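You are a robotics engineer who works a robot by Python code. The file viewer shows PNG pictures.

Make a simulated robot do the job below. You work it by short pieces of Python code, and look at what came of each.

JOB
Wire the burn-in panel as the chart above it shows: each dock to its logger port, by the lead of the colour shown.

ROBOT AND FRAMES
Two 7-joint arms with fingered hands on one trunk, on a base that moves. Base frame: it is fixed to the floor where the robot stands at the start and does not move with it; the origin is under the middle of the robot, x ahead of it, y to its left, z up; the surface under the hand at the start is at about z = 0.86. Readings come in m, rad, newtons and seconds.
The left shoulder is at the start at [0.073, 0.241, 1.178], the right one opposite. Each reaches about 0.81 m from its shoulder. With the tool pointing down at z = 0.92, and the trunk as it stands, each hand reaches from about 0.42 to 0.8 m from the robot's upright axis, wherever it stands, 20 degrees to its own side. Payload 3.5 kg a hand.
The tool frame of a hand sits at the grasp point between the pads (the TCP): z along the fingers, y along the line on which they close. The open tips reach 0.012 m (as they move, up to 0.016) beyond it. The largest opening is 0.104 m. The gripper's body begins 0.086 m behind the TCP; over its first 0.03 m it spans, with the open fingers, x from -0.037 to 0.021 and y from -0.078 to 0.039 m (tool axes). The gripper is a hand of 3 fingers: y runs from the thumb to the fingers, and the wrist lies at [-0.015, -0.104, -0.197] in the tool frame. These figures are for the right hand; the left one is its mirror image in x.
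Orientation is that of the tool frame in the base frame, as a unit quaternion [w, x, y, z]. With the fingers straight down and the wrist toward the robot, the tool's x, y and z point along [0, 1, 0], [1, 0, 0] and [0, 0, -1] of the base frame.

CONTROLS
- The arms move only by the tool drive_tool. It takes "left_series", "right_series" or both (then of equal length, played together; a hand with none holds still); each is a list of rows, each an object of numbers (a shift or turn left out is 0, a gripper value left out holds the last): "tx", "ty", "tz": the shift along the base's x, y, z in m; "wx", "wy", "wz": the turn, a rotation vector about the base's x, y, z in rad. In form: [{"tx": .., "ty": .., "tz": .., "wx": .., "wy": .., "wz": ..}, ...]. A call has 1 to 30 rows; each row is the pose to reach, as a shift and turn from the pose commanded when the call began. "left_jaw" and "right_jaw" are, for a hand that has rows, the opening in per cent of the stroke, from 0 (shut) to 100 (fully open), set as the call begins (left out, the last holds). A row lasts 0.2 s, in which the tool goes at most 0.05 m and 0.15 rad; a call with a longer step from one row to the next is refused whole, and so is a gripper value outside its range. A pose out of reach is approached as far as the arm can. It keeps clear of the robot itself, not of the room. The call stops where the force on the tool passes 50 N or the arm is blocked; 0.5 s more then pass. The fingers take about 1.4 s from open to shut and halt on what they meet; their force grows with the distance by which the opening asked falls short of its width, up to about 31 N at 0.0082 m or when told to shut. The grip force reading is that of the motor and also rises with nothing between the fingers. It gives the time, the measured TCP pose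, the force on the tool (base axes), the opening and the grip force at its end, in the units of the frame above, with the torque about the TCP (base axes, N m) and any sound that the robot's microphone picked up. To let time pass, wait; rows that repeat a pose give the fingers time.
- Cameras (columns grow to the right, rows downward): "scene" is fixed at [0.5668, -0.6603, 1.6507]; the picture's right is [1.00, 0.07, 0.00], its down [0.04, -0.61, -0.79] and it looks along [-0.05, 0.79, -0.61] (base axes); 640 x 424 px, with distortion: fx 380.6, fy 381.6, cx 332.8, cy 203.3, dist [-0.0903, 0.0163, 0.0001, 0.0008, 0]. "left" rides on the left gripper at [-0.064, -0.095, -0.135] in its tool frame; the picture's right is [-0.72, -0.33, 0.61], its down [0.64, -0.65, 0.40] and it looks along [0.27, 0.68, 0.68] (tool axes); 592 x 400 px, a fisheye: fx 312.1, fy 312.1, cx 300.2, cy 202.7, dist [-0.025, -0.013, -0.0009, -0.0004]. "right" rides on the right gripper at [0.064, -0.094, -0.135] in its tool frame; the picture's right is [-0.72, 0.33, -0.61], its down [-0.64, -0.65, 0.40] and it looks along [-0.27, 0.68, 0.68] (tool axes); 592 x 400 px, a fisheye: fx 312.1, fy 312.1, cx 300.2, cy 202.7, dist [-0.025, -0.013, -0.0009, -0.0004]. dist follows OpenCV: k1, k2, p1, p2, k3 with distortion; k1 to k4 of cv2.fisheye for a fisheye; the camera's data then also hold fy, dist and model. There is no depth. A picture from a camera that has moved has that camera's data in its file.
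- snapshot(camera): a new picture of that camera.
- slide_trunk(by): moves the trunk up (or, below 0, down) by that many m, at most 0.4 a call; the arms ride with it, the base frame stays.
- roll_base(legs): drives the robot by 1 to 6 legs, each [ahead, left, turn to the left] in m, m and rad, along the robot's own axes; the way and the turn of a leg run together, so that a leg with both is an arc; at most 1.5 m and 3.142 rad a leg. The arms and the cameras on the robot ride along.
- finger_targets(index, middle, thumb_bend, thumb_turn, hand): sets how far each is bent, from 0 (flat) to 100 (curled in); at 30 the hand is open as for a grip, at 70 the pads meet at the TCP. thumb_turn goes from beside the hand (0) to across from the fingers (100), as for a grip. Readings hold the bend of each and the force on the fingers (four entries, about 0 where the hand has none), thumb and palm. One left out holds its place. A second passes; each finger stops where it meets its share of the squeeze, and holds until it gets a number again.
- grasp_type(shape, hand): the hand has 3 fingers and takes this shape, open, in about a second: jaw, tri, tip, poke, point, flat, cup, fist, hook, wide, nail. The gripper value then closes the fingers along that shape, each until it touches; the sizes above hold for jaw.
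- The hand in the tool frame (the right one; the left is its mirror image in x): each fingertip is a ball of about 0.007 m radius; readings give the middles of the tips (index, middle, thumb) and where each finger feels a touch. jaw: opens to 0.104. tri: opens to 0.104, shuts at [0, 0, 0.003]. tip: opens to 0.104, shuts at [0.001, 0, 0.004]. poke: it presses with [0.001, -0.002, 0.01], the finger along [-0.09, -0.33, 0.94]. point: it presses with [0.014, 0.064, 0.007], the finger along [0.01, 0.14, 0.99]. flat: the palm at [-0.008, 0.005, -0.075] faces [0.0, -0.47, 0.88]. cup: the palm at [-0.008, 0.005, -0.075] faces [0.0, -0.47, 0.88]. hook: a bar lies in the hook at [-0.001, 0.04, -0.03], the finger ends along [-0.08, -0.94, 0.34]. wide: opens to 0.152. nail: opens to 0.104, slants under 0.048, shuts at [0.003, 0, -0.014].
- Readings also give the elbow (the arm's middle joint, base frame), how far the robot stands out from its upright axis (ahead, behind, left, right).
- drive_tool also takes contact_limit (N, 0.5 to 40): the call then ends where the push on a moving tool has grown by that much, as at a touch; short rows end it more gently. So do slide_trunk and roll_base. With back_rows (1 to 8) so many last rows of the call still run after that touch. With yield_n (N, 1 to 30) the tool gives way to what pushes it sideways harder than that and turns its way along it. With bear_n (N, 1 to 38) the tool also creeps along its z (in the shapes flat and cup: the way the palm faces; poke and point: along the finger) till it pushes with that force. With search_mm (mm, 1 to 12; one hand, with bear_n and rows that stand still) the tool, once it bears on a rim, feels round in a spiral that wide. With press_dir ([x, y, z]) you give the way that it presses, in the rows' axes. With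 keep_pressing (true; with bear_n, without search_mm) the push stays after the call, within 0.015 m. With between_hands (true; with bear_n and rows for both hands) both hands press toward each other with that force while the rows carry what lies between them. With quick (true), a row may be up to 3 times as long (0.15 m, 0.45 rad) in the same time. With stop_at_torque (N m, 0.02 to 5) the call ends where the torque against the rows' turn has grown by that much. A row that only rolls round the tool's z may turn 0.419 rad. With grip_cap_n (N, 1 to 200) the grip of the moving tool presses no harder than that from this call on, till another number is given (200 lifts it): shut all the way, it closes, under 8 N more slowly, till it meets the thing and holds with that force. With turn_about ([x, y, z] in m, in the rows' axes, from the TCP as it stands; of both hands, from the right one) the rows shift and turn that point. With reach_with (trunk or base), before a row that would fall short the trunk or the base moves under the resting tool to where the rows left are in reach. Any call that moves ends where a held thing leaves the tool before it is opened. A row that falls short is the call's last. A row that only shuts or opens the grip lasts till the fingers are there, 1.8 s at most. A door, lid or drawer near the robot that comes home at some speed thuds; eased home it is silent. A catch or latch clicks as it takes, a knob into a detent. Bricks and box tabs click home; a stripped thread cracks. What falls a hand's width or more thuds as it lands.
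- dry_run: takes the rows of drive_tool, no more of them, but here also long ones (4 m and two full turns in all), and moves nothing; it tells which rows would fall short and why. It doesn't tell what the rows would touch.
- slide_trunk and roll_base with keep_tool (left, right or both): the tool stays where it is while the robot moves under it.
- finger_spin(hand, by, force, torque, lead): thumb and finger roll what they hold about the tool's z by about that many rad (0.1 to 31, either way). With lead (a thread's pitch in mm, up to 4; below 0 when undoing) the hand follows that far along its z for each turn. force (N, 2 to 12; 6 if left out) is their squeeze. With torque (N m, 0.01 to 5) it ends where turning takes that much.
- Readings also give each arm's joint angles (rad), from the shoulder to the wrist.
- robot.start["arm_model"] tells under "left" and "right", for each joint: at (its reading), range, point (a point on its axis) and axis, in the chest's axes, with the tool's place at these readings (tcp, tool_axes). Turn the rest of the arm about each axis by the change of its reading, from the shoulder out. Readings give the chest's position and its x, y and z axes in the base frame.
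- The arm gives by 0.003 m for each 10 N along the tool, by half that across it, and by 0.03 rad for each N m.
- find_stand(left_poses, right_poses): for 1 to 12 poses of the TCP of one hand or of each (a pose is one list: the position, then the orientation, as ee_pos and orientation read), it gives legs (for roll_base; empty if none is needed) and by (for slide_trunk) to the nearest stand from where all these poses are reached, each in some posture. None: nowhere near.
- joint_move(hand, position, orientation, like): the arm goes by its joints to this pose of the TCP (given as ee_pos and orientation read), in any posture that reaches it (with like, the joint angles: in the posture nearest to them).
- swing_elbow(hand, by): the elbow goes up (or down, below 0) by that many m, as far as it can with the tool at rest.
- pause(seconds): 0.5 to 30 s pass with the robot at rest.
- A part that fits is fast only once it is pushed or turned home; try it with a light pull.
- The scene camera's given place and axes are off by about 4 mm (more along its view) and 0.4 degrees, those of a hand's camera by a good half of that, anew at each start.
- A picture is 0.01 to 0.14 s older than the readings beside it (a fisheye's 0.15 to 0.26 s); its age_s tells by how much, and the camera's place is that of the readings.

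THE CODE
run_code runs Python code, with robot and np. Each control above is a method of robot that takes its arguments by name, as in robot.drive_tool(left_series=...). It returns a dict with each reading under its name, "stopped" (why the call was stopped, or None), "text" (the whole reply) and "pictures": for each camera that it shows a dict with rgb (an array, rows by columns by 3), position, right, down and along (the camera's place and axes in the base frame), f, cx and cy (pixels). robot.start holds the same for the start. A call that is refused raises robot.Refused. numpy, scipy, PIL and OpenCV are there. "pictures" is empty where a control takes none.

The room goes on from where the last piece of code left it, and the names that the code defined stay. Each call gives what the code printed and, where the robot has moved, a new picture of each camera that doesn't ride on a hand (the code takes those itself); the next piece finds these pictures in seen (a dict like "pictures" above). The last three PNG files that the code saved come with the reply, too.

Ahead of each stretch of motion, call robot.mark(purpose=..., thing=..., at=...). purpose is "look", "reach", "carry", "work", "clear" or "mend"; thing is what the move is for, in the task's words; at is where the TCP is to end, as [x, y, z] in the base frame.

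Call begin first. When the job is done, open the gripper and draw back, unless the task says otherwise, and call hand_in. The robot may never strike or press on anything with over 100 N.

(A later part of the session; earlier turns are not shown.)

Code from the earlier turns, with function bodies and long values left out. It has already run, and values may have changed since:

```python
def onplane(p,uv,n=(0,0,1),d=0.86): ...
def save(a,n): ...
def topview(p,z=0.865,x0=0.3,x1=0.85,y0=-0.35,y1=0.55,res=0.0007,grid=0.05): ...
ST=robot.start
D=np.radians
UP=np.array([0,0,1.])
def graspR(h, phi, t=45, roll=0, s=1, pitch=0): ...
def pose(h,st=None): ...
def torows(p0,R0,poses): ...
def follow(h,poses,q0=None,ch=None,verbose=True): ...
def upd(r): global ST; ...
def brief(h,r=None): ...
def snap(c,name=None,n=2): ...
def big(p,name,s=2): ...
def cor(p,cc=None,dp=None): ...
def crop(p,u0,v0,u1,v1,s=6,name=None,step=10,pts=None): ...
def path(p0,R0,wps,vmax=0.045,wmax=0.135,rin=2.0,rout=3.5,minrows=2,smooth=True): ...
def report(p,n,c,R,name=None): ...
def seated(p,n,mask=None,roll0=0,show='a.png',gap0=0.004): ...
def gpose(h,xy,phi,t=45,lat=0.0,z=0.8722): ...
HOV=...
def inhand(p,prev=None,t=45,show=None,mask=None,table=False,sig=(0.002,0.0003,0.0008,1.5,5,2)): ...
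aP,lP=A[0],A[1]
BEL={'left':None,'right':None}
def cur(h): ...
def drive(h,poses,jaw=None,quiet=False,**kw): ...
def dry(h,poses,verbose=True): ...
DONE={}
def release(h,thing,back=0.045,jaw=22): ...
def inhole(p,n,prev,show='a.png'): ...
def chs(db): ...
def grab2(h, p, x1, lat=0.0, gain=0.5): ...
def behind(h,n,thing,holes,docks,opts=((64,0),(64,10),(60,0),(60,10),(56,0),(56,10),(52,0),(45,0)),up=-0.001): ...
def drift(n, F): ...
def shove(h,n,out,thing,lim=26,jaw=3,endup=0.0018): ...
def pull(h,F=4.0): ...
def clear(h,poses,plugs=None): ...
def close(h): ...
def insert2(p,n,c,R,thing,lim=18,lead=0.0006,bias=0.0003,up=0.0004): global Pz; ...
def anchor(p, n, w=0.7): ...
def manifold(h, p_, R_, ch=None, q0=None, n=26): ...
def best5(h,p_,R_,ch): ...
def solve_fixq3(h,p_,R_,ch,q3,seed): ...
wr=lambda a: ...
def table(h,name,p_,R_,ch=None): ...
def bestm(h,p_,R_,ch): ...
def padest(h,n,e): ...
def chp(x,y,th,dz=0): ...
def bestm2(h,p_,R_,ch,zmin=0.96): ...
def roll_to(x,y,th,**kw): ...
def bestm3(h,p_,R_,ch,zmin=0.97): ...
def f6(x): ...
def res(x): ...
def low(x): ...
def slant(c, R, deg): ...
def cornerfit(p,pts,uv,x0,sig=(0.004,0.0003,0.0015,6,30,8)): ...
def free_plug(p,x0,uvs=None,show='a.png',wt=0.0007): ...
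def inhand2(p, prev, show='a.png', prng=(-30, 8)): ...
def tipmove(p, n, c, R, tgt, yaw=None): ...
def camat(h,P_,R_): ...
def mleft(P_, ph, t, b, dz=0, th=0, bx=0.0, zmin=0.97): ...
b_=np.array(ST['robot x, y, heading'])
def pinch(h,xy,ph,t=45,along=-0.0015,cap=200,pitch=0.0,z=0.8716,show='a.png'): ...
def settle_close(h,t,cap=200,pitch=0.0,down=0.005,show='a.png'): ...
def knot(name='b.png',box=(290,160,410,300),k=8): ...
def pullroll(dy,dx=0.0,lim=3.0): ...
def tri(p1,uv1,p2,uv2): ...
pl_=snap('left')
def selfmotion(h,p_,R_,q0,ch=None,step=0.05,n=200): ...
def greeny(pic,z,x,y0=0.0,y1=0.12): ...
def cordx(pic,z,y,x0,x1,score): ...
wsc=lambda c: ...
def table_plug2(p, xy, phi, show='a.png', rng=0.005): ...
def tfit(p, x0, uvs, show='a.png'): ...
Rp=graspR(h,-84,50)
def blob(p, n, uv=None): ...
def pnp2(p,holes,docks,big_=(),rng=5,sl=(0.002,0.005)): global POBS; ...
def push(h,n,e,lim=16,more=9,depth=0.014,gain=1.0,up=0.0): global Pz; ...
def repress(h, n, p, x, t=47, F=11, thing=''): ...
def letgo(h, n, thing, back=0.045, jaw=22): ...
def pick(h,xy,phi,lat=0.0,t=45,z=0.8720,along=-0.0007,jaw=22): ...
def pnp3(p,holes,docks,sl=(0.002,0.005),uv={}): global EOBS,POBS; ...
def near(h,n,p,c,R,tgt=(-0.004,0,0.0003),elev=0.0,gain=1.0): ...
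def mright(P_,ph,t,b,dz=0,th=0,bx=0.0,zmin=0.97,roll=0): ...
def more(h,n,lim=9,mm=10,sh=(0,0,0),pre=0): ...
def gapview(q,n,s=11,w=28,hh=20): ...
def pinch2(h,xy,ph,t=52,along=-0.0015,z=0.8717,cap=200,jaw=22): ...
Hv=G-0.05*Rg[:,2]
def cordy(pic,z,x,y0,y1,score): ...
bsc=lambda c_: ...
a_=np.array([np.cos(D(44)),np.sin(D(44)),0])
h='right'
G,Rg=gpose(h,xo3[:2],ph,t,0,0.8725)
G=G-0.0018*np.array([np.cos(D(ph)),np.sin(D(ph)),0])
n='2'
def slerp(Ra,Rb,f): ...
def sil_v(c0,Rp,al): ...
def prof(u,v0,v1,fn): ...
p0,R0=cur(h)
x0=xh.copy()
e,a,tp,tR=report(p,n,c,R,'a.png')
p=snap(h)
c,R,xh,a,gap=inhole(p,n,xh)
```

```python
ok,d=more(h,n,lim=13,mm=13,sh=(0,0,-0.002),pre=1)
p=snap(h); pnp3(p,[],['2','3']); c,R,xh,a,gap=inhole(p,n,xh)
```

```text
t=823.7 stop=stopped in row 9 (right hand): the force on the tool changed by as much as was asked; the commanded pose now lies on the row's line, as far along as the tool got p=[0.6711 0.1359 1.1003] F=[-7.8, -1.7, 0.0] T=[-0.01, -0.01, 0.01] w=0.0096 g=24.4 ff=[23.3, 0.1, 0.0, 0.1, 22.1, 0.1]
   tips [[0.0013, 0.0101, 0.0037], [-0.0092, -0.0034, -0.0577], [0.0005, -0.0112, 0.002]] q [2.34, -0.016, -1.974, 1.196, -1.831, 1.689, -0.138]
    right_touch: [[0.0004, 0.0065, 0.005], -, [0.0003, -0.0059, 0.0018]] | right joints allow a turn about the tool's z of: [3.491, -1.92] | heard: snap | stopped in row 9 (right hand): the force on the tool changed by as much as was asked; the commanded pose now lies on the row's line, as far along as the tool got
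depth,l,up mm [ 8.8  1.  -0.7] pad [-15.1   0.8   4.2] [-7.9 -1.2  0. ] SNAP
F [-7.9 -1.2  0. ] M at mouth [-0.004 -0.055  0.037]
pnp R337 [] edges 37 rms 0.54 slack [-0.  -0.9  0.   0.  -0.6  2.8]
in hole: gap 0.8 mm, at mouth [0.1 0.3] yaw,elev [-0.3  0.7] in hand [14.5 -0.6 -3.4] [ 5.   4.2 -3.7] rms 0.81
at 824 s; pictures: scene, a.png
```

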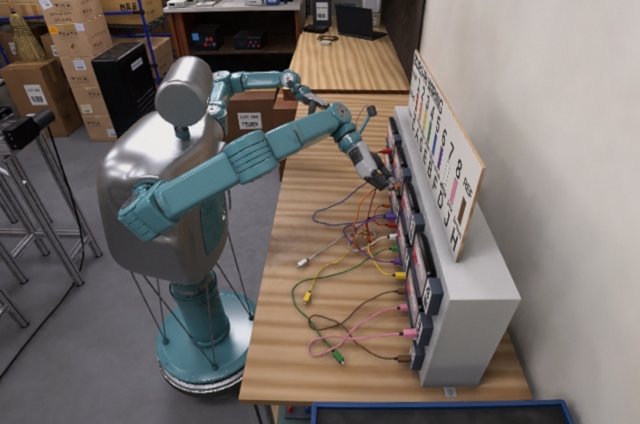

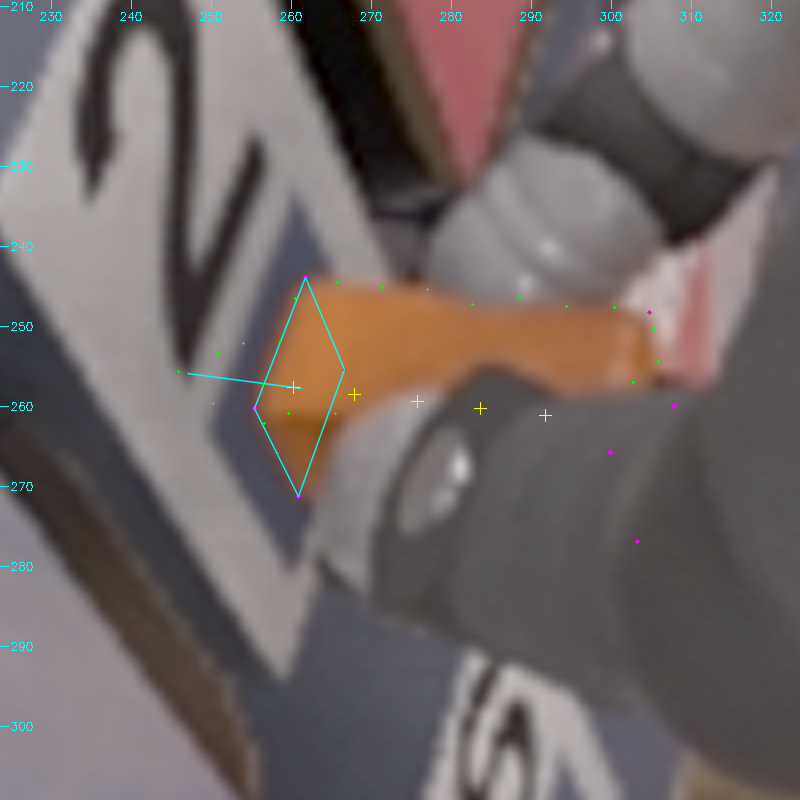

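```python
f=pull(h,2.0)
p=snap(h); pnp3(p,[],['2','3']); c,R,xh,a,gap=inhole(p,n,xh,show=None)
if gap<0.002:
    release(h,'orange plug'); p=snap(h,n=3); pnp3(p,[],['2','3']); x,b=seated(p,n,HOV[h],0,gap0=0.001,show='a.png'); big(p,'b.png'); DONE.append('2') if isinstance(DONE,list) else None
print(DONE)
```

```text
pull: cmd 4.9 mm, moved 1.3 mm, force along 0.2 N [ 0.2 -0.4  2.8] None []
pnp R338 [] edges 37 rms 0.57 slack [ 0.6 -0.2  0.8 -0.1 -1.2  1.5]
in hole: gap 0.3 mm, at mouth [-0.  0.] yaw,elev [0.8 5. ] in hand [15.6 -0.6 -4.3] [ 6.5  0.3 -2.8] rms 0.84
t=826.5 stop=None p=[0.6341 0.1329 1.1267] F=[-1.3, -0.1, -0.6] T=[0.02, -0.01, -0.02] w=0.0231 g=0.0 ff=[0.1, 0.0, 0.0, 0.0, 0.0, 0.1]
   tips [[-0.0012, 0.0198, 0.0034], [-0.009, -0.0037, -0.0476], [-0.0004, -0.0195, 0.0029]] q [2.429, 0.047, -1.923, 1.358, -1.78, 1.77, -0.08]
    right joints allow a turn about the tool's z of: [3.316, -3.142]
pnp R339 [] edges 37 rms 0.51 slack [ 1.4  0.3  2.1 -0.2 -1.9  2.1]
seated 2 gap,l,up mm [0.94 0.1  0.01] deg [ 0.2 -1.9  3. ] sd [0.29 0.2  0.35] [0.7 1.2 0.9] rms 0.68
{'H': array([ 0.0016,  0.0001, -0.0002,  0.0257,  0.0191, -0.0403]), 'REF': array([ 0.0014,  0.0001, -0.0001,  0.0392, -0.0479,  0.0046]), 'E': array([ 0.0002,  0.0007, -0.0004,  0.0283, -0.0587, -0.2964]), 'J': array([ 0.0012, -0.    ,  0.0001,  0.0358, -0.0437, -0.0693]), '8': array([ 0.001 ,  0.0002, -0.    ,  0.0128, -0.0425, -0.1748]), 'A': None, 'D': None, 'B': array([ 0.0007,  0.0004, -0.0003,  0.0215, -0.0539, -0.0331]), 'C': array([ 0.0007,  0.0003, -0.0001, -0.01  , -0.007 , -0.0003]), '5': array([ 0.0013,  0.    , -0.    ,  0.0812, -0.0295, -0.0839]), '1': array([ 0.0005, -0.0002,  0.    ,  0.0531, -0.0907,  0.0066]), 'F': array([ 0.0017,  0.0001,  0.0001,  0.0121, -0.0202,  0.0186]), 'G':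 array([ 0.0011, -0.0003,  0.    , -0.0149,  0.023 ,  0.0195]), '6': array([ 0.0008,  0.0001, -0.0003,  0.0872, -0.0607, -0.0629])}
at 827 s; pictures: scene, a.png, b.png
```

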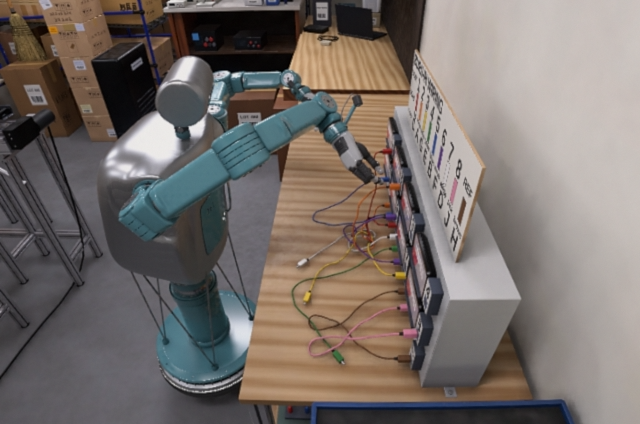

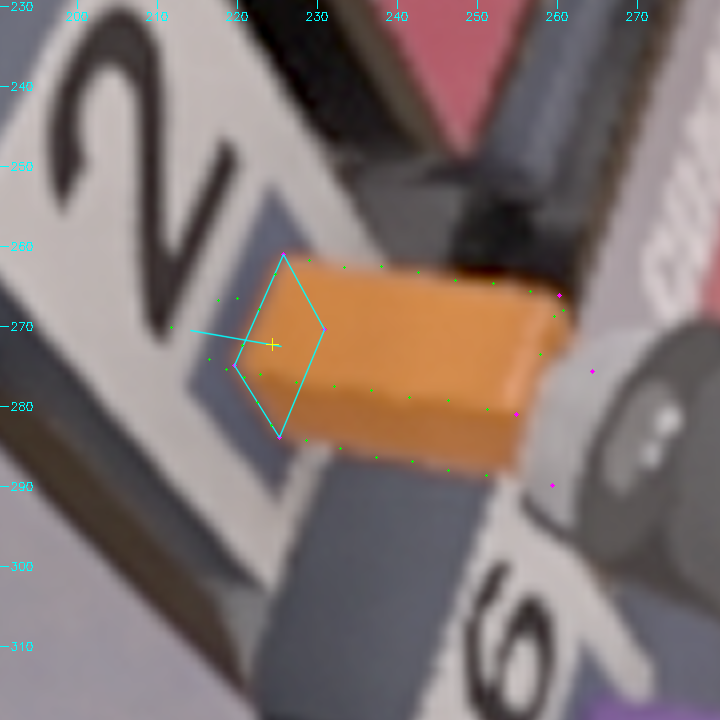

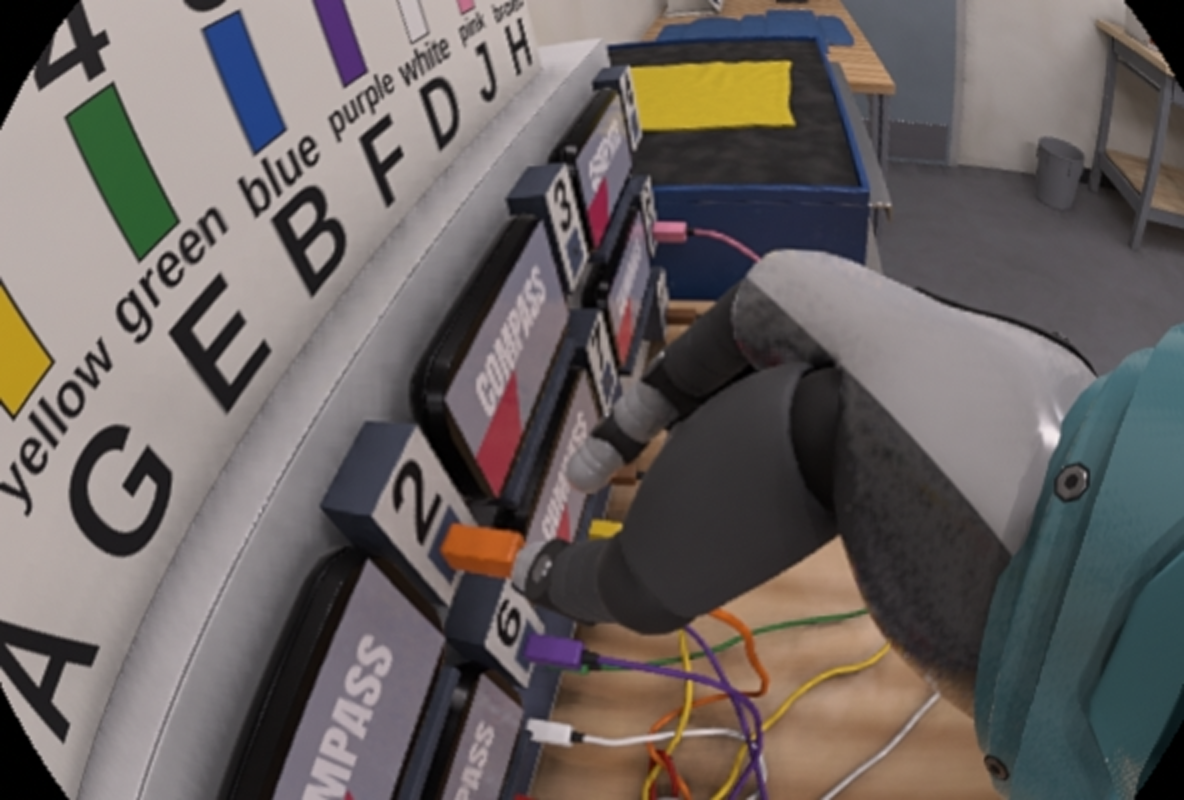

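```python
DONE['2']=x
s=snap('scene',n=8); save(topview(cor(s),x0=0.33,x1=0.75,y0=-0.32,y1=0.36,res=0.0005),'a.png')
save(topview(cor(p),x0=0.33,x1=0.75,y0=-0.32,y1=0.36,res=0.0005),'b.png')
print({k:ST[k] for k in ST if 'stands' in k or 'chest' in k or 'robot' in k})
```

```text
{'robot x, y, heading': [-0.0088, 0.2125, 0.001], 'stands out': [0.656, 0.24, 0.606, 0.303], 'chest position': [0.0746, 0.2125, 1.1045], 'chest axes': [[0.9747, -0.0027, -0.2234], [0.0027, 1.0, 0.0], [0.2234, -0.0006, 0.9747]]}
at 827 s; pictures: a.png, b.png
```

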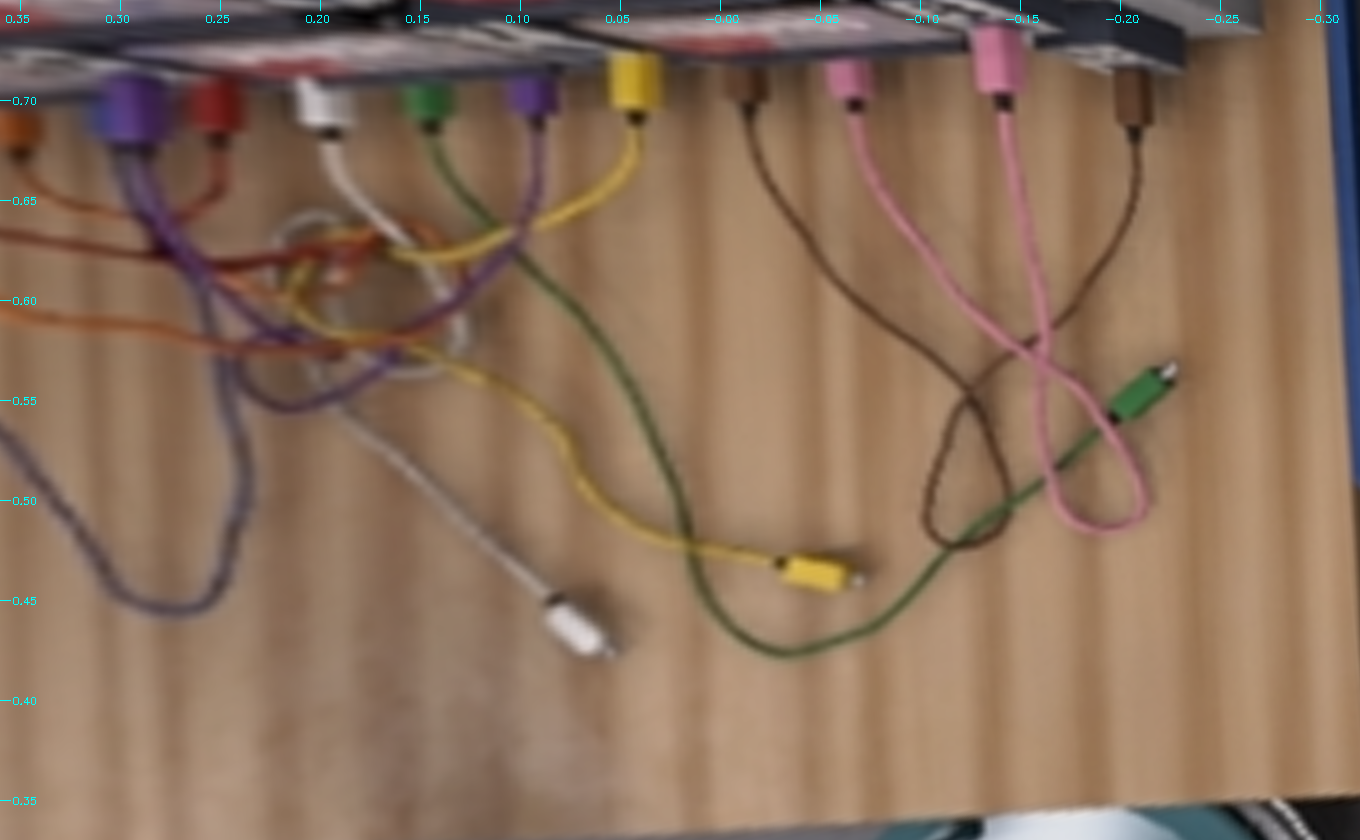

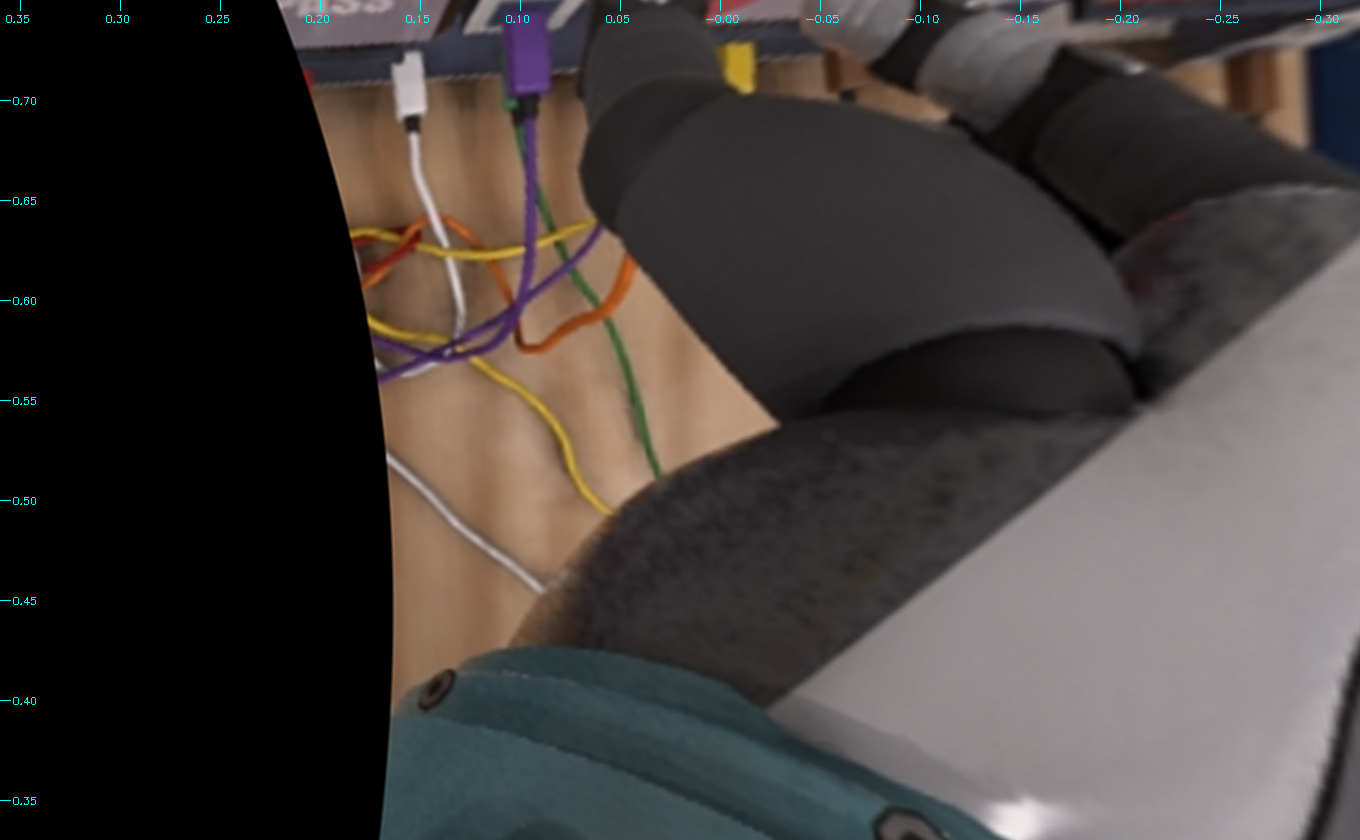

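```python
s=snap('scene',n=8); sc=cor(s)
crop(s,285,240,345,315,s=14,name='a.png',step=5)
print('white pick')
for b,th in [(0.213,0),(0.15,0),(0.1,0),(0.05,0),(0.0,0),(0.0,-15),(-0.05,-20),(-0.1,-25),(-0.15,-30),(-0.15,-40)]:
    print(b,th,mleft([0.436,0.071,0.872],-128,52,b,th=th))
print('dock7')
for b,th in [(0.0,0),(-0.05,0),(-0.1,0),(-0.15,0),(-0.2,0),(-0.25,0),(0,15),(-0.05,15),(-0.1,15),(-0.15,15),(0,25),(0.05,25),(0.1,30)]:
    print(b,th,mleft([0.675,-0.045,1.0],3,52,b,th=th),'|',mleft([0.675,-0.045,1.1],3,52,b,th=th))
```

```text
white pick
0.213 0 0.76 [ 1.5   0.36 -1.6   1.74 -1.73  0.44 -2.18] el [ 0.38 -0.53  1.01]
0.15 0 0.63 [ 1.5   0.55 -1.6   1.86 -1.56  0.43 -2.37] el [ 0.36 -0.53  1.02]
0.1 0 0.46 [ 1.25  0.68 -1.3   1.92 -1.53  0.64 -2.54] el [ 0.32 -0.51  0.98]
0.05 0 0.27 [ 1.26  0.83 -1.3   1.95 -1.34  0.64 -2.73] el [ 0.3  -0.5   0.99]
0.0 0 0.06 [ 1.26  0.97 -1.3   1.95 -1.14  0.67 -2.94] el [ 0.27 -0.47  1.01]
0.0 -15 -0.01 [ 0.5   1.36 -0.6   2.17 -1.09  0.6  -3.01] el [ 0.28 -0.48  1.03]
-0.05 -20 -0.28 [ 2.4   1.85 -2.5   2.16 -0.88  0.73 -3.28] el [ 0.24 -0.43  1.04]
-0.1 -25 -0.42 [ 2.18  2.1  -2.2   2.08 -0.83  0.98 -3.42] el [ 0.2  -0.37  1.04]
-0.15 -30 0.43 [ 0.27  2.13 -1.3   1.94  0.54  1.06  1.53] el [ 0.34 -0.24  1.24]
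-0.15 -40 0.42 [ 0.14  2.15 -1.6   1.88  0.75  1.33  1.25] el [ 0.41 -0.17  1.24]
dock7
0.0 0 -0.11 [ 1.83 -0.51 -1.6   0.53 -2.56  1.82 -0.3 ] el [ 0.35 -0.07  1.11] | None
-0.05 0 0.13 [ 2.01 -0.27 -1.9   0.96 -2.15  1.82 -0.07] el [ 0.38 -0.08  1.15] | 0.10 [ 2.22 -0.31 -1.9   0.85 -1.99  1.82 -0.24] el [ 0.36 -0.08  1.21]
-0.1 0 0.22 [ 2.23 -0.18 -2.2   1.21 -1.83  1.63  0.09] el [ 0.37 -0.06  1.21] | 0.20 [ 2.43 -0.2  -2.2   1.12 -1.67  1.62 -0.11] el [ 0.35 -0.06  1.26]
-0.15 0 0.37 [ 2.26 -0.03 -2.2   1.39 -1.89  1.62  0.13] el [ 0.38 -0.06  1.22] | 0.36 [ 2.47 -0.04 -2.2   1.31 -1.72  1.6  -0.06] el [ 0.35 -0.06  1.27]
-0.2 0 0.37 [ 2.27  0.13 -2.2   1.53 -1.97  1.61  0.14] el [ 0.38 -0.06  1.22] | 0.37 [ 2.48  0.12 -2.2   1.45 -1.8   1.59 -0.05] el [ 0.35 -0.05  1.28]
-0.25 0 0.37 [ 2.27  0.29 -2.2   1.63 -2.06  1.6   0.11] el [ 0.37 -0.05  1.22] | 0.37 [ 2.49  0.27 -2.2   1.56 -1.88  1.58 -0.07] el [ 0.34 -0.05  1.28]
0 15 None | None
-0.05 15 None | None
-0.1 15 -0.19 [ 1.83 -0.6  -1.6   0.53 -2.57  1.66 -0.39] el [ 0.31 -0.03  1.11] | None
-0.15 15 0.05 [ 1.84 -0.35 -1.6   0.88 -2.56  1.75 -0.33] el [ 0.33 -0.05  1.11] | 0.01 [ 2.08 -0.39 -1.6   0.76 -2.35  1.74 -0.45] el [ 0.32 -0.04  1.17]
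0 25 None | None
0.05 25 None | None
0.1 30 None | None
at 827 s; pictures: a.png
```

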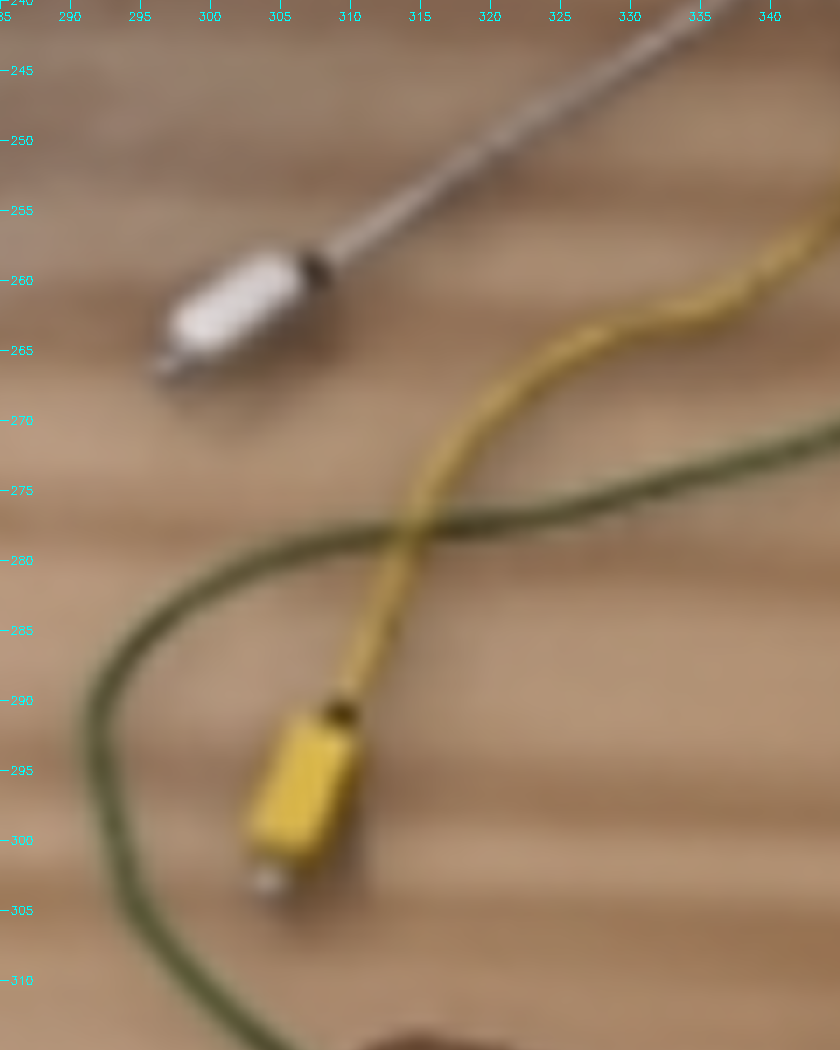

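```python
a_=onplane(sc,(298.3,264.3),0.867) ; b_=onplane(sc,(305.8,259.8),0.867); print(a_,b_,(a_+b_)/2,np.degrees(np.arctan2(*(a_-b_)[1::-1])))
wxy=((a_+b_)/2)[:2]; wph=np.degrees(np.arctan2(*(a_-b_)[1::-1]))
def drive2(pl,pr,jl=None,jr=None,**kw):
    N=max(len(pl),len(pr)); pl=pl+[pl[-1]]*(N-len(pl)); pr=pr+[pr[-1]]*(N-len(pr)); assert N<=30
    a=dict(left_series=torows(*cur('left'),pl),right_series=torows(*cur('right'),pr))
    if jl is not None: a['left_jaw']=jl
    if jr is not None: a['right_jaw']=jr
    r=upd(robot.drive_tool(**a,**kw))
    for hh,pp in(('left',pl),('right',pr)):
        BEL[hh]=None if (r['stopped'] or np.linalg.norm(pose(hh)[0]-pp[-1][0])>0.008) else pp[-1]; brief(hh)
    return r
b=np.array(ST['robot x, y, heading'])
p0,R0=cur('right'); Rp=graspR('right',72,45); Pp=np.array([b[0]+0.37,b[1]-0.47,1.01])
pr_=path(p0,R0,[(np.array([0.56,0.105,1.15]),slerp(R0,Rp,0.1)),(np.array([0.46,-0.08,1.10]),slerp(R0,Rp,0.55)),(Pp,Rp)],vmax=0.045)
print(len(pr_)); dry('right',pr_); follow('right',pr_)
G,Rg=gpose('left',wxy,wph,52); Hv=G+[0,0,0.03]-0.018*Rg[:,2]*[1,1,0]
p0,R0=cur('left'); print(p0)
pl_=path(p0,R0,[(np.array([0.455,0.30,0.99]),slerp(R0,Rg,0.6)),(Hv+[0.008,0.025,0.025],Rg),(Hv,Rg)],vmax=0.036)
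print(len(pl_),Hv); dry('left',pl_+[(G,Rg)]); follow('left',pl_+[(G,Rg)]); print(ST['left_joint angles'])
```

```text
Traceback (most recent call last):
  File "code385", line 1, in <module>
    a_=onplane(sc,(298.3,264.3),0.867) ; b_=onplane(sc,(305.8,259.8),0.867); print(a_,b_,(a_+b_)/2,np.degrees(np.arctan2(*(a_-b_)[1::-1])))
  File "code2", line 46, in onplane
    t=(d-p['position']@n)/(r@n)
         ~~~~~~~~~~~~~^~
ValueError: matmul: Input operand 1 does not have enough dimensions (has 0, gufunc core with signature (n?,k),(k,m?)->(n?,m?) requires 1)
at 827 s; pictures: none, as the robot has not moved
```

```python
opl=lambda q,uv,z: np.array(onplane(q,uv,UP,z)).reshape(-1,3).squeeze()
a_=opl(sc,(298.3,264.3),0.867) ; b_=opl(sc,(305.8,259.8),0.867); print(a_,b_,(a_+b_)/2,np.degrees(np.arctan2(*(a_-b_)[1::-1])))
wxy=((a_+b_)/2)[:2]; wph=np.degrees(np.arctan2(*(a_-b_)[1::-1]))
def drive2(pl,pr,jl=None,jr=None,**kw):
    N=max(len(pl),len(pr)); pl=pl+[pl[-1]]*(N-len(pl)); pr=pr+[pr[-1]]*(N-len(pr)); assert N<=30
    a=dict(left_series=torows(*cur('left'),pl),right_series=torows(*cur('right'),pr))
    if jl is not None: a['left_jaw']=jl
    if jr is not None: a['right_jaw']=jr
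    r=upd(robot.drive_tool(**a,**kw))
    for hh,pp in(('left',pl),('right',pr)):
        BEL[hh]=None if (r['stopped'] or np.linalg.norm(pose(hh)[0]-pp[-1][0])>0.008) else pp[-1]; brief(hh)
    return r
b=np.array(ST['robot x, y, heading'])
p0,R0=cur('right'); Rp=graspR('right',72,45); Pp=np.array([b[0]+0.37,b[1]-0.47,1.01])
pr_=path(p0,R0,[(np.array([0.56,0.105,1.15]),slerp(R0,Rp,0.1)),(np.array([0.46,-0.08,1.10]),slerp(R0,Rp,0.55)),(Pp,Rp)],vmax=0.045)
print(len(pr_)); dry('right',pr_); follow('right',pr_)
G,Rg=gpose('left',wxy,wph,52); Hv=G+[0,0,0.03]-0.018*Rg[:,2]*[1,1,0]
p0,R0=cur('left'); print(p0)
pl_=path(p0,R0,[(np.array([0.455,0.30,0.99]),slerp(R0,Rg,0.6)),(Hv+[0.008,0.025,0.025],Rg),(Hv,Rg)],vmax=0.036)
print(len(pl_),Hv); dry('left',pl_+[(G,Rg)]); follow('left',pl_+[(G,Rg)]); print(ST['left_joint angles'])
```

```text
[0.4272 0.0599 0.867 ] [0.4461 0.0787 0.867 ] [0.4366 0.0693 0.867 ] -135.0913795142044
16
right hand would fall short: row 9 (row 9: joint 4 at its end (1 is at the shoulder); short by 0.042 m and 0.105 rad; another posture of the arm reaches the last pose; with reach_with the robot looks for a place from which the rows are in reach)
  max err 0.0036 min margin 0.00 end q [ 2.21  2.15 -1.62  2.   -1.11  1.13 -2.75] elbow [-0.037 -0.295  1.041]
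[0.4406 0.6209 1.0077]
20 [0.4491 0.0803 0.9022]
every row is in reach
  max err 0.0000 min margin 0.32 end q [ 1.15  0.23 -1.1   1.59  1.47 -0.89  0.52] elbow [0.342 0.497 0.93 ]
[1.658, 1.868, -1.319, 1.974, 2.143, -0.841, 0.375]
at 827 s; pictures: scene
```

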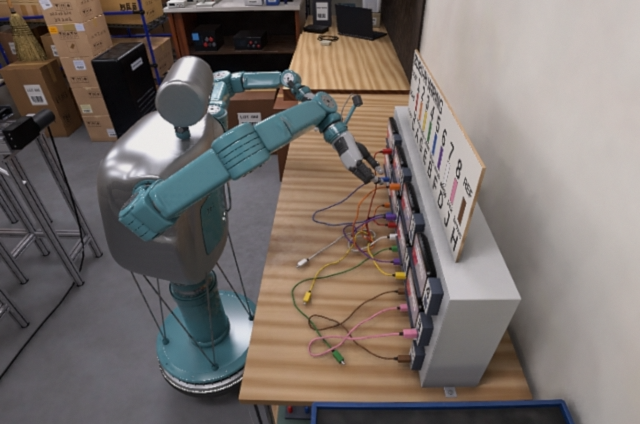

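```python
p0,R0=cur('right')
pr_=path(p0,R0,[(np.array([0.575,0.095,1.135]),slerp(R0,Rp,0.25)),(np.array([0.52,-0.11,1.06]),slerp(R0,Rp,0.8)),(Pp,Rp)],vmax=0.04)
print(len(pr_)); r1=dry('right',pr_); follow('right',pr_)
p0,R0=cur('left'); print(ST['left_elbow'] if 'left_elbow' in ST else [k for k in ST if 'elbow' in k])
Hv=G+[0,0,0.045]-0.03*Rg[:,2]*[1,1,0]
pl_=path(p0,R0,[(np.array([0.455,0.33,1.0]),slerp(R0,Rg,0.55)),(Hv+[0.012,0.06,0.04],slerp(R0,Rg,0.92))],vmax=0.034)
print(len(pl_)); r2=dry('left',pl_); follow('left',pl_)
if 'every row' in r1['text'] and 'every row' in r2['text']:
    robot.mark(purpose='reach',thing='white plug',at=G.tolist())
    drive2(pl_,pr_); print({k:ST[k] for k in ST if 'elbow' in k}); p=snap('left'); big(p,'a.png')
```

```text
18
every row is in reach
  max err 0.0001 min margin 0.23 end q [ 2.21  2.15 -1.62  2.   -1.11  1.13 -2.75] elbow [-0.037 -0.295  1.041]
[0.038, 0.7487, 1.1143]
18
every row is in reach
  max err 0.0000 min margin 0.32 end q [ 1.29  0.44 -0.99  1.74  1.59 -1.    0.65] elbow [0.35  0.559 0.976]
t=830.6 stop=None p=[0.467  0.1473 0.9581] F=[-0.6, 1.1, 0.0] T=[0.02, 0.01, 0.02] w=0.023 g=0.0 ff=[0.1, 0.0, 0.0, 0.1, 0.0, 0.0]
   tips [[0.0, 0.0179, 0.0041], [0.0079, -0.0035, -0.0476], [-0.0004, -0.0187, 0.003]] q [1.567, 0.541, -1.365, 1.747, 1.841, -0.724, 0.602]
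    left joints allow a turn about the tool's z of: [1.745, -2.443] | right joints allow a turn about the tool's z of: [1.745, -0.349]
t=830.6 stop=None p=[ 0.3602 -0.258   1.0098] F=[-0.1, 0.3, 0.4] T=[-0.02, 0.0, 0.02] w=0.0232 g=0.0 ff=[0.1, 0.0, 0.1, 0.0, 0.0, 0.0]
   tips [[-0.0012, 0.0198, 0.0034], [-0.0074, -0.004, -0.0472], [0.0003, -0.0194, 0.0027]] q [2.546, 2.18, -1.758, 1.998, -1.257, 1.318, -2.669]
    left joints allow a turn about the tool's z of: [1.745, -2.443] | right joints allow a turn about the tool's z of: [1.745, -0.349]
{'left_elbow': [0.3629, 0.5842, 1.0426], 'right_elbow': [-0.0131, -0.2926, 0.9948]}
at 831 s; pictures: scene, a.png
```

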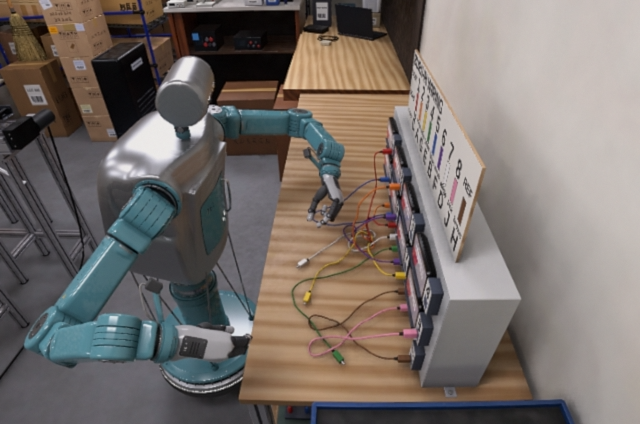

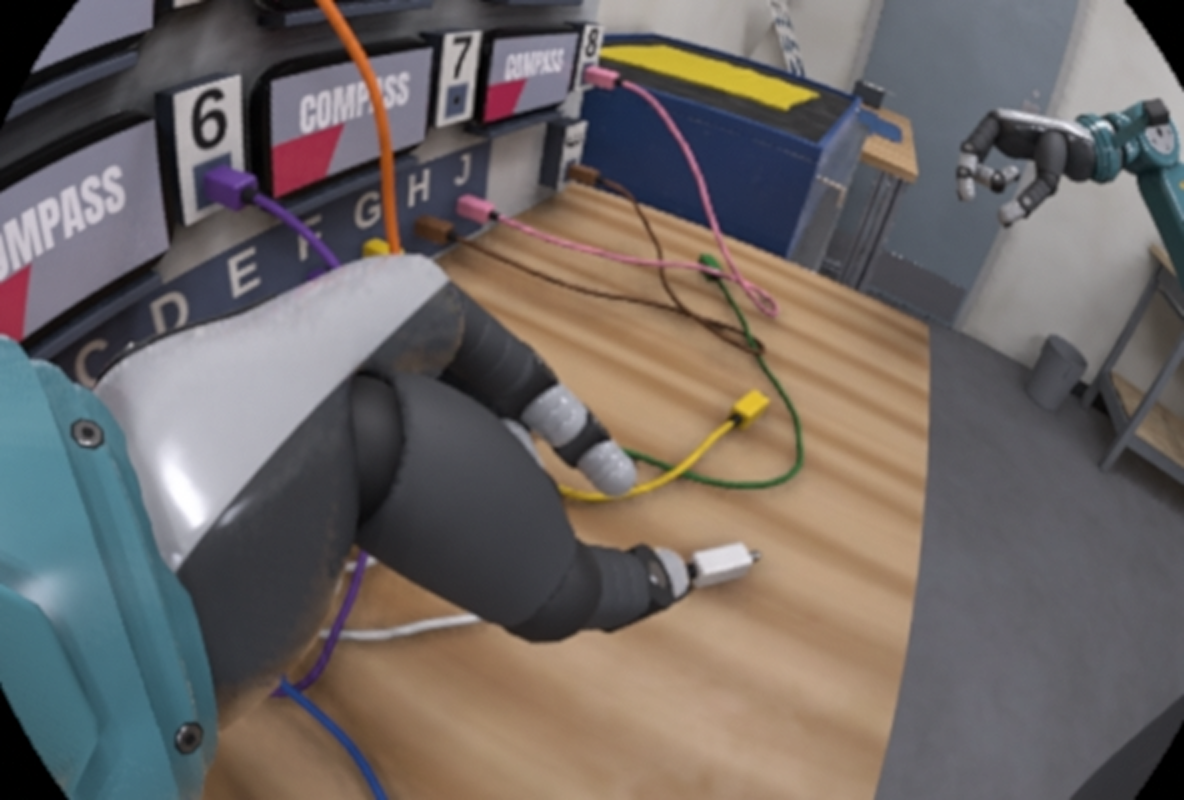

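```python
h='left'
xw=table_plug2(p,wxy,wph,show='a.png',rng=0.005); crop(p,335,260,395,305,s=16,name='b.png',step=5)
```

```text
[(-30, 0.79), (-15, 0.8), (0, 0.81), (15, 0.78), (30, 0.8), (45, 0.79)]
plug centre [0.4365 0.0693] phi,roll,pitch [-131.3    4.3   -0.9] rms 0.77 n 37
at 831 s; pictures: a.png, b.png
```

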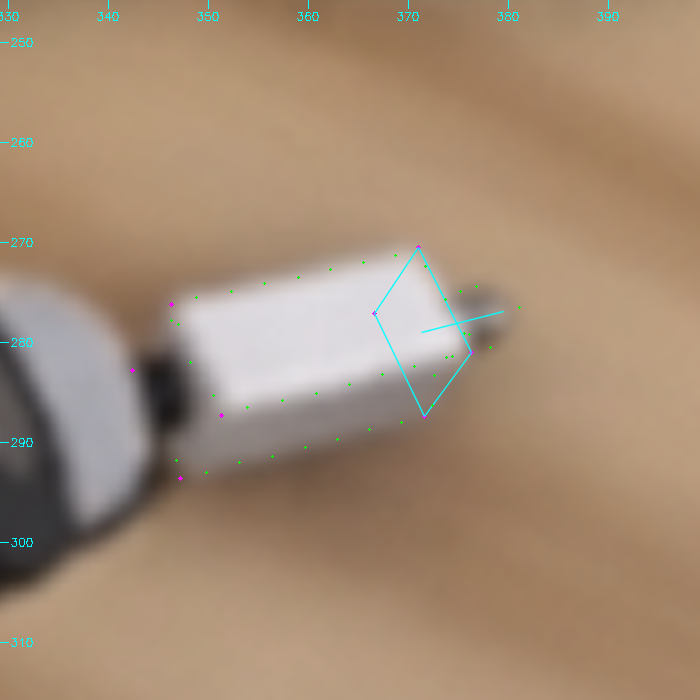

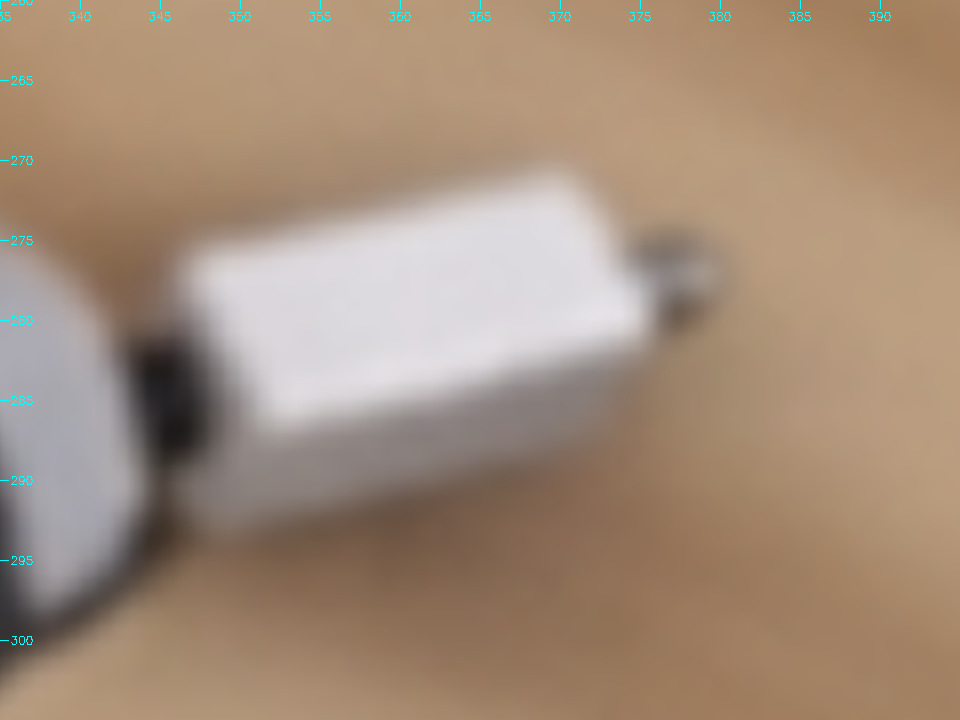

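```python
def approach(h,xy,ph,t=52,along=-0.0015,z=0.8717,jaw=22,vmax=0.018,via=()):
    G,Rg=gpose(h,xy,ph,t,0,z); G=G+along*np.array([np.cos(D(ph)),np.sin(D(ph)),0]); p0,R0=cur(h)
    pa=path(p0,R0,list(via)+[(G+[0,0,0.022]-0.013*Rg[:,2]*[1,1,0],Rg),(G+[0,0,0.004]-0.001*Rg[:,2]*[1,1,0],Rg)],vmax=vmax,wmax=0.1,rin=2,rout=5)
    r=dry(h,pa+[(G,Rg)])
    if 'every row' not in r['text']: return None
    drive(h,pa,jaw=jaw); print('left to go mm',((G-pose(h)[0])*1e3).round(1),ST[h+'_elbow']); return snap(h)
ph,t=-131.3,52
G,Rg=gpose(h,xw[:2],ph,t); robot.mark(purpose='reach',thing='white plug',at=G.tolist())
p=approach(h,xw[:2],ph,t); xw2=table_plug2(p,xw[:2],ph,show='a.png',rng=0.003); big(p,'b.png')
```

```text
every row is in reach
t=832.8 stop=None p=[0.4402 0.072  0.8754] F=[0.3, 0.0, 0.5] T=[0.02, 0.01, -0.01] w=0.023 g=0.0 ff=[0.0, 0.0, 0.0, 0.1, 0.1, 0.0]
   tips [[0.0, 0.0179, 0.0041], [0.0079, -0.0035, -0.0476], [-0.0004, -0.0187, 0.003]] q [1.456, 0.339, -1.506, 1.649, 1.632, -0.539, 0.686]
    left joints allow a turn about the tool's z of: [1.571, -2.269]
left to go mm [-0.4 -0.4 -3.7] [0.3766, 0.5233, 1.0045]
[(-30, 0.71), (-15, 0.73), (0, 0.75), (15, 0.75), (30, 0.71), (45, 0.7)]
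plug centre [0.4362 0.0701] phi,roll,pitch [-132.2   -0.4   -0.8] rms 0.86 n 24
at 833 s; pictures: scene, a.png, b.png
```

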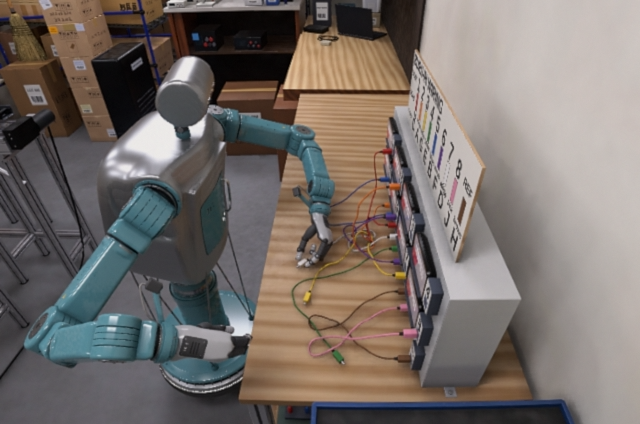

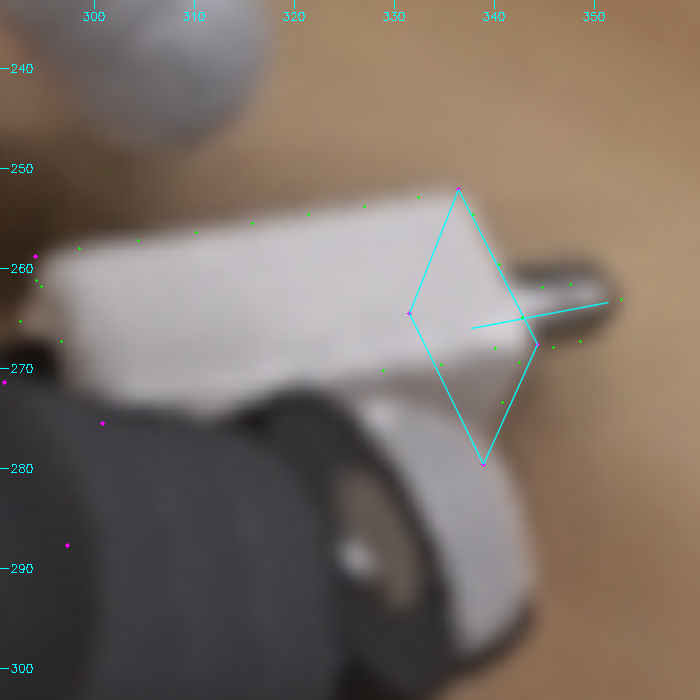

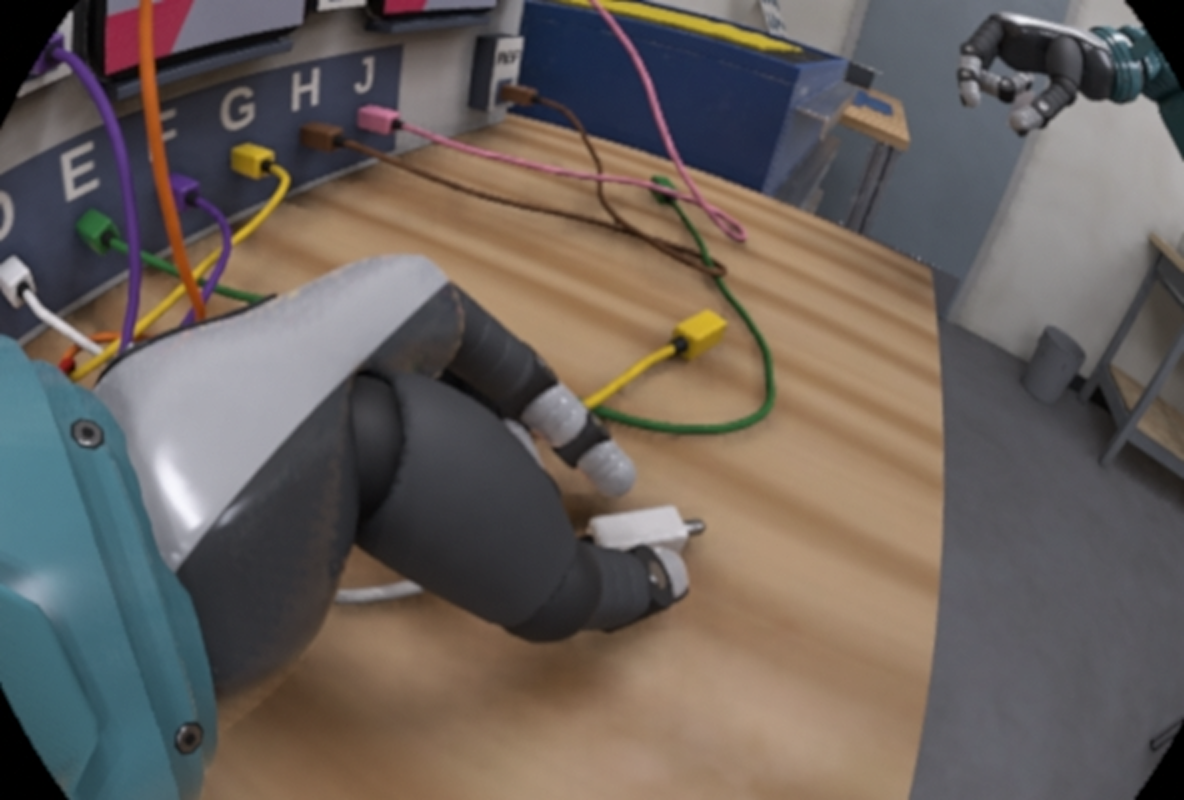

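```python
def finish(h,xy,ph,t=52,along=-0.0015,z=0.8717,cap=16):
    G,Rg=gpose(h,xy,ph,t,0,z); G=G+along*np.array([np.cos(D(ph)),np.sin(D(ph)),0]); p0,R0=cur(h)
    d=np.clip(G-pose(h)[0],-0.006,0.006)
    drive(h,[(p0+d*0.55,Rg),(p0+d*0.9,Rg),(p0+d,Rg)],quiet=True); print('off mm',((pose(h)[0]-G)*1e3).round(1),ST[h+'_finger forces'],ST[h+'_contact_force'])
    return settle_close(h,t,cap=cap,down=0)
c,R,xh=finish(h,xw2[:2],-131.8,52,cap=16)
```

```text
off mm [0.7 1.5 2. ] [0.0, 0.1, 0.1, 0.1, 0.0, 0.0] [0.3, -0.9, -0.1]
t=835.2 stop=None p=[0.4404 0.0739 0.8738] F=[0.9, -0.2, -0.5] T=[-0.01, -0.01, 0.01] w=0.0106 g=16.0 ff=[15.1, 0.0, 0.0, 0.1, 15.1, 0.0]
   tips [[-0.0012, 0.0116, 0.0034], [0.008, -0.0029, -0.0543], [-0.0005, -0.0102, 0.0015]] q [1.438, 0.34, -1.497, 1.646, 1.651, -0.539, 0.648]
    left_mean force: [-0.14, -0.1, 0.22] | left_touch: [[-0.0005, 0.008, 0.0032], -, [0.0004, -0.0047, 0.0028]] | right_mean force: [-0.15, 0.19, 0.16] | left joints allow a turn about the tool's z of: [1.396, -2.269]
in hand: mm [14.75 -0.49 -4.34] deg [-0.8  7.4 -0.4] sd [0.25 0.34 0.44] [0.8 0.9 1.6] rms 1.06 n 23 tip(a,l,up) [25.7  0.3 -9. ]
at 835 s; pictures: scene, a.png
```

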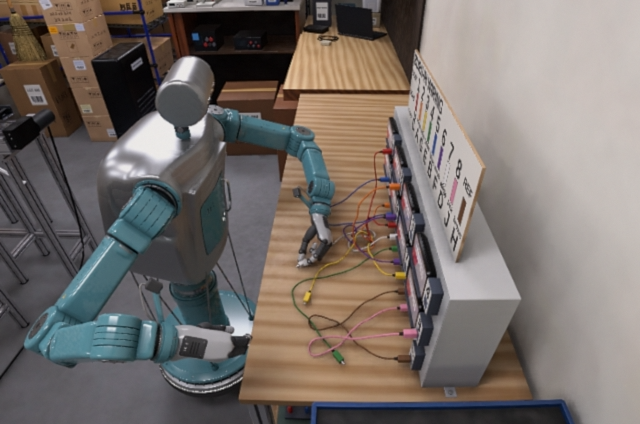

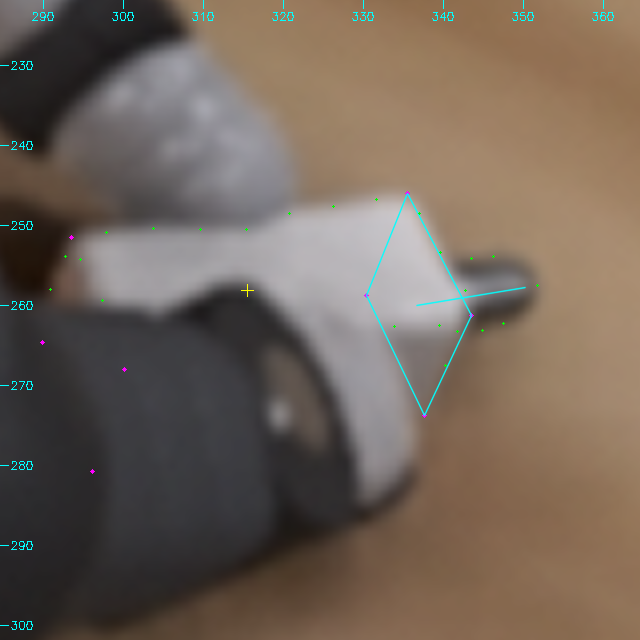

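```python
G,Rg=gpose(h,xw2[:2],-131.8,52,0,0.8715); G=G-0.0015*np.array([np.cos(D(ph)),np.sin(D(ph)),0])
robot.mark(purpose='mend',thing='white plug',at=G.tolist())
p0,R0=cur(h); print(p0,pose(h)[0]); d=G-pose(h)[0]; print(d)
drive(h,[(p0,R0),(p0+d*0.5,R0),(p0+d*1.1,R0),(p0+d*1.25,R0)],jaw=18); print('off',((pose(h)[0]-G)*1e3).round(1))
```

```text
[0.4404 0.0739 0.8738] [0.4404 0.0739 0.8738]
[-0.0009 -0.0015 -0.0023]
t=837.3 stop=None p=[0.4393 0.0716 0.8693] F=[0.4, 0.1, 1.9] T=[0.0, 0.02, -0.03] w=0.0204 g=0.1 ff=[0.0, 0.0, 0.0, 0.0, 2.3, 0.0]
   tips [[-0.0011, 0.0169, 0.0043], [0.009, -0.003, -0.0478], [-0.0009, -0.0174, 0.0028]] q [1.435, 0.335, -1.501, 1.639, 1.646, -0.536, 0.648]
    left_touch: [-, -, [0.005, -0.0175, 0.0108]] | left joints allow a turn about the tool's z of: [1.571, -2.269]
off [-0.2 -0.8 -2.2]
at 837 s; pictures: scene
```

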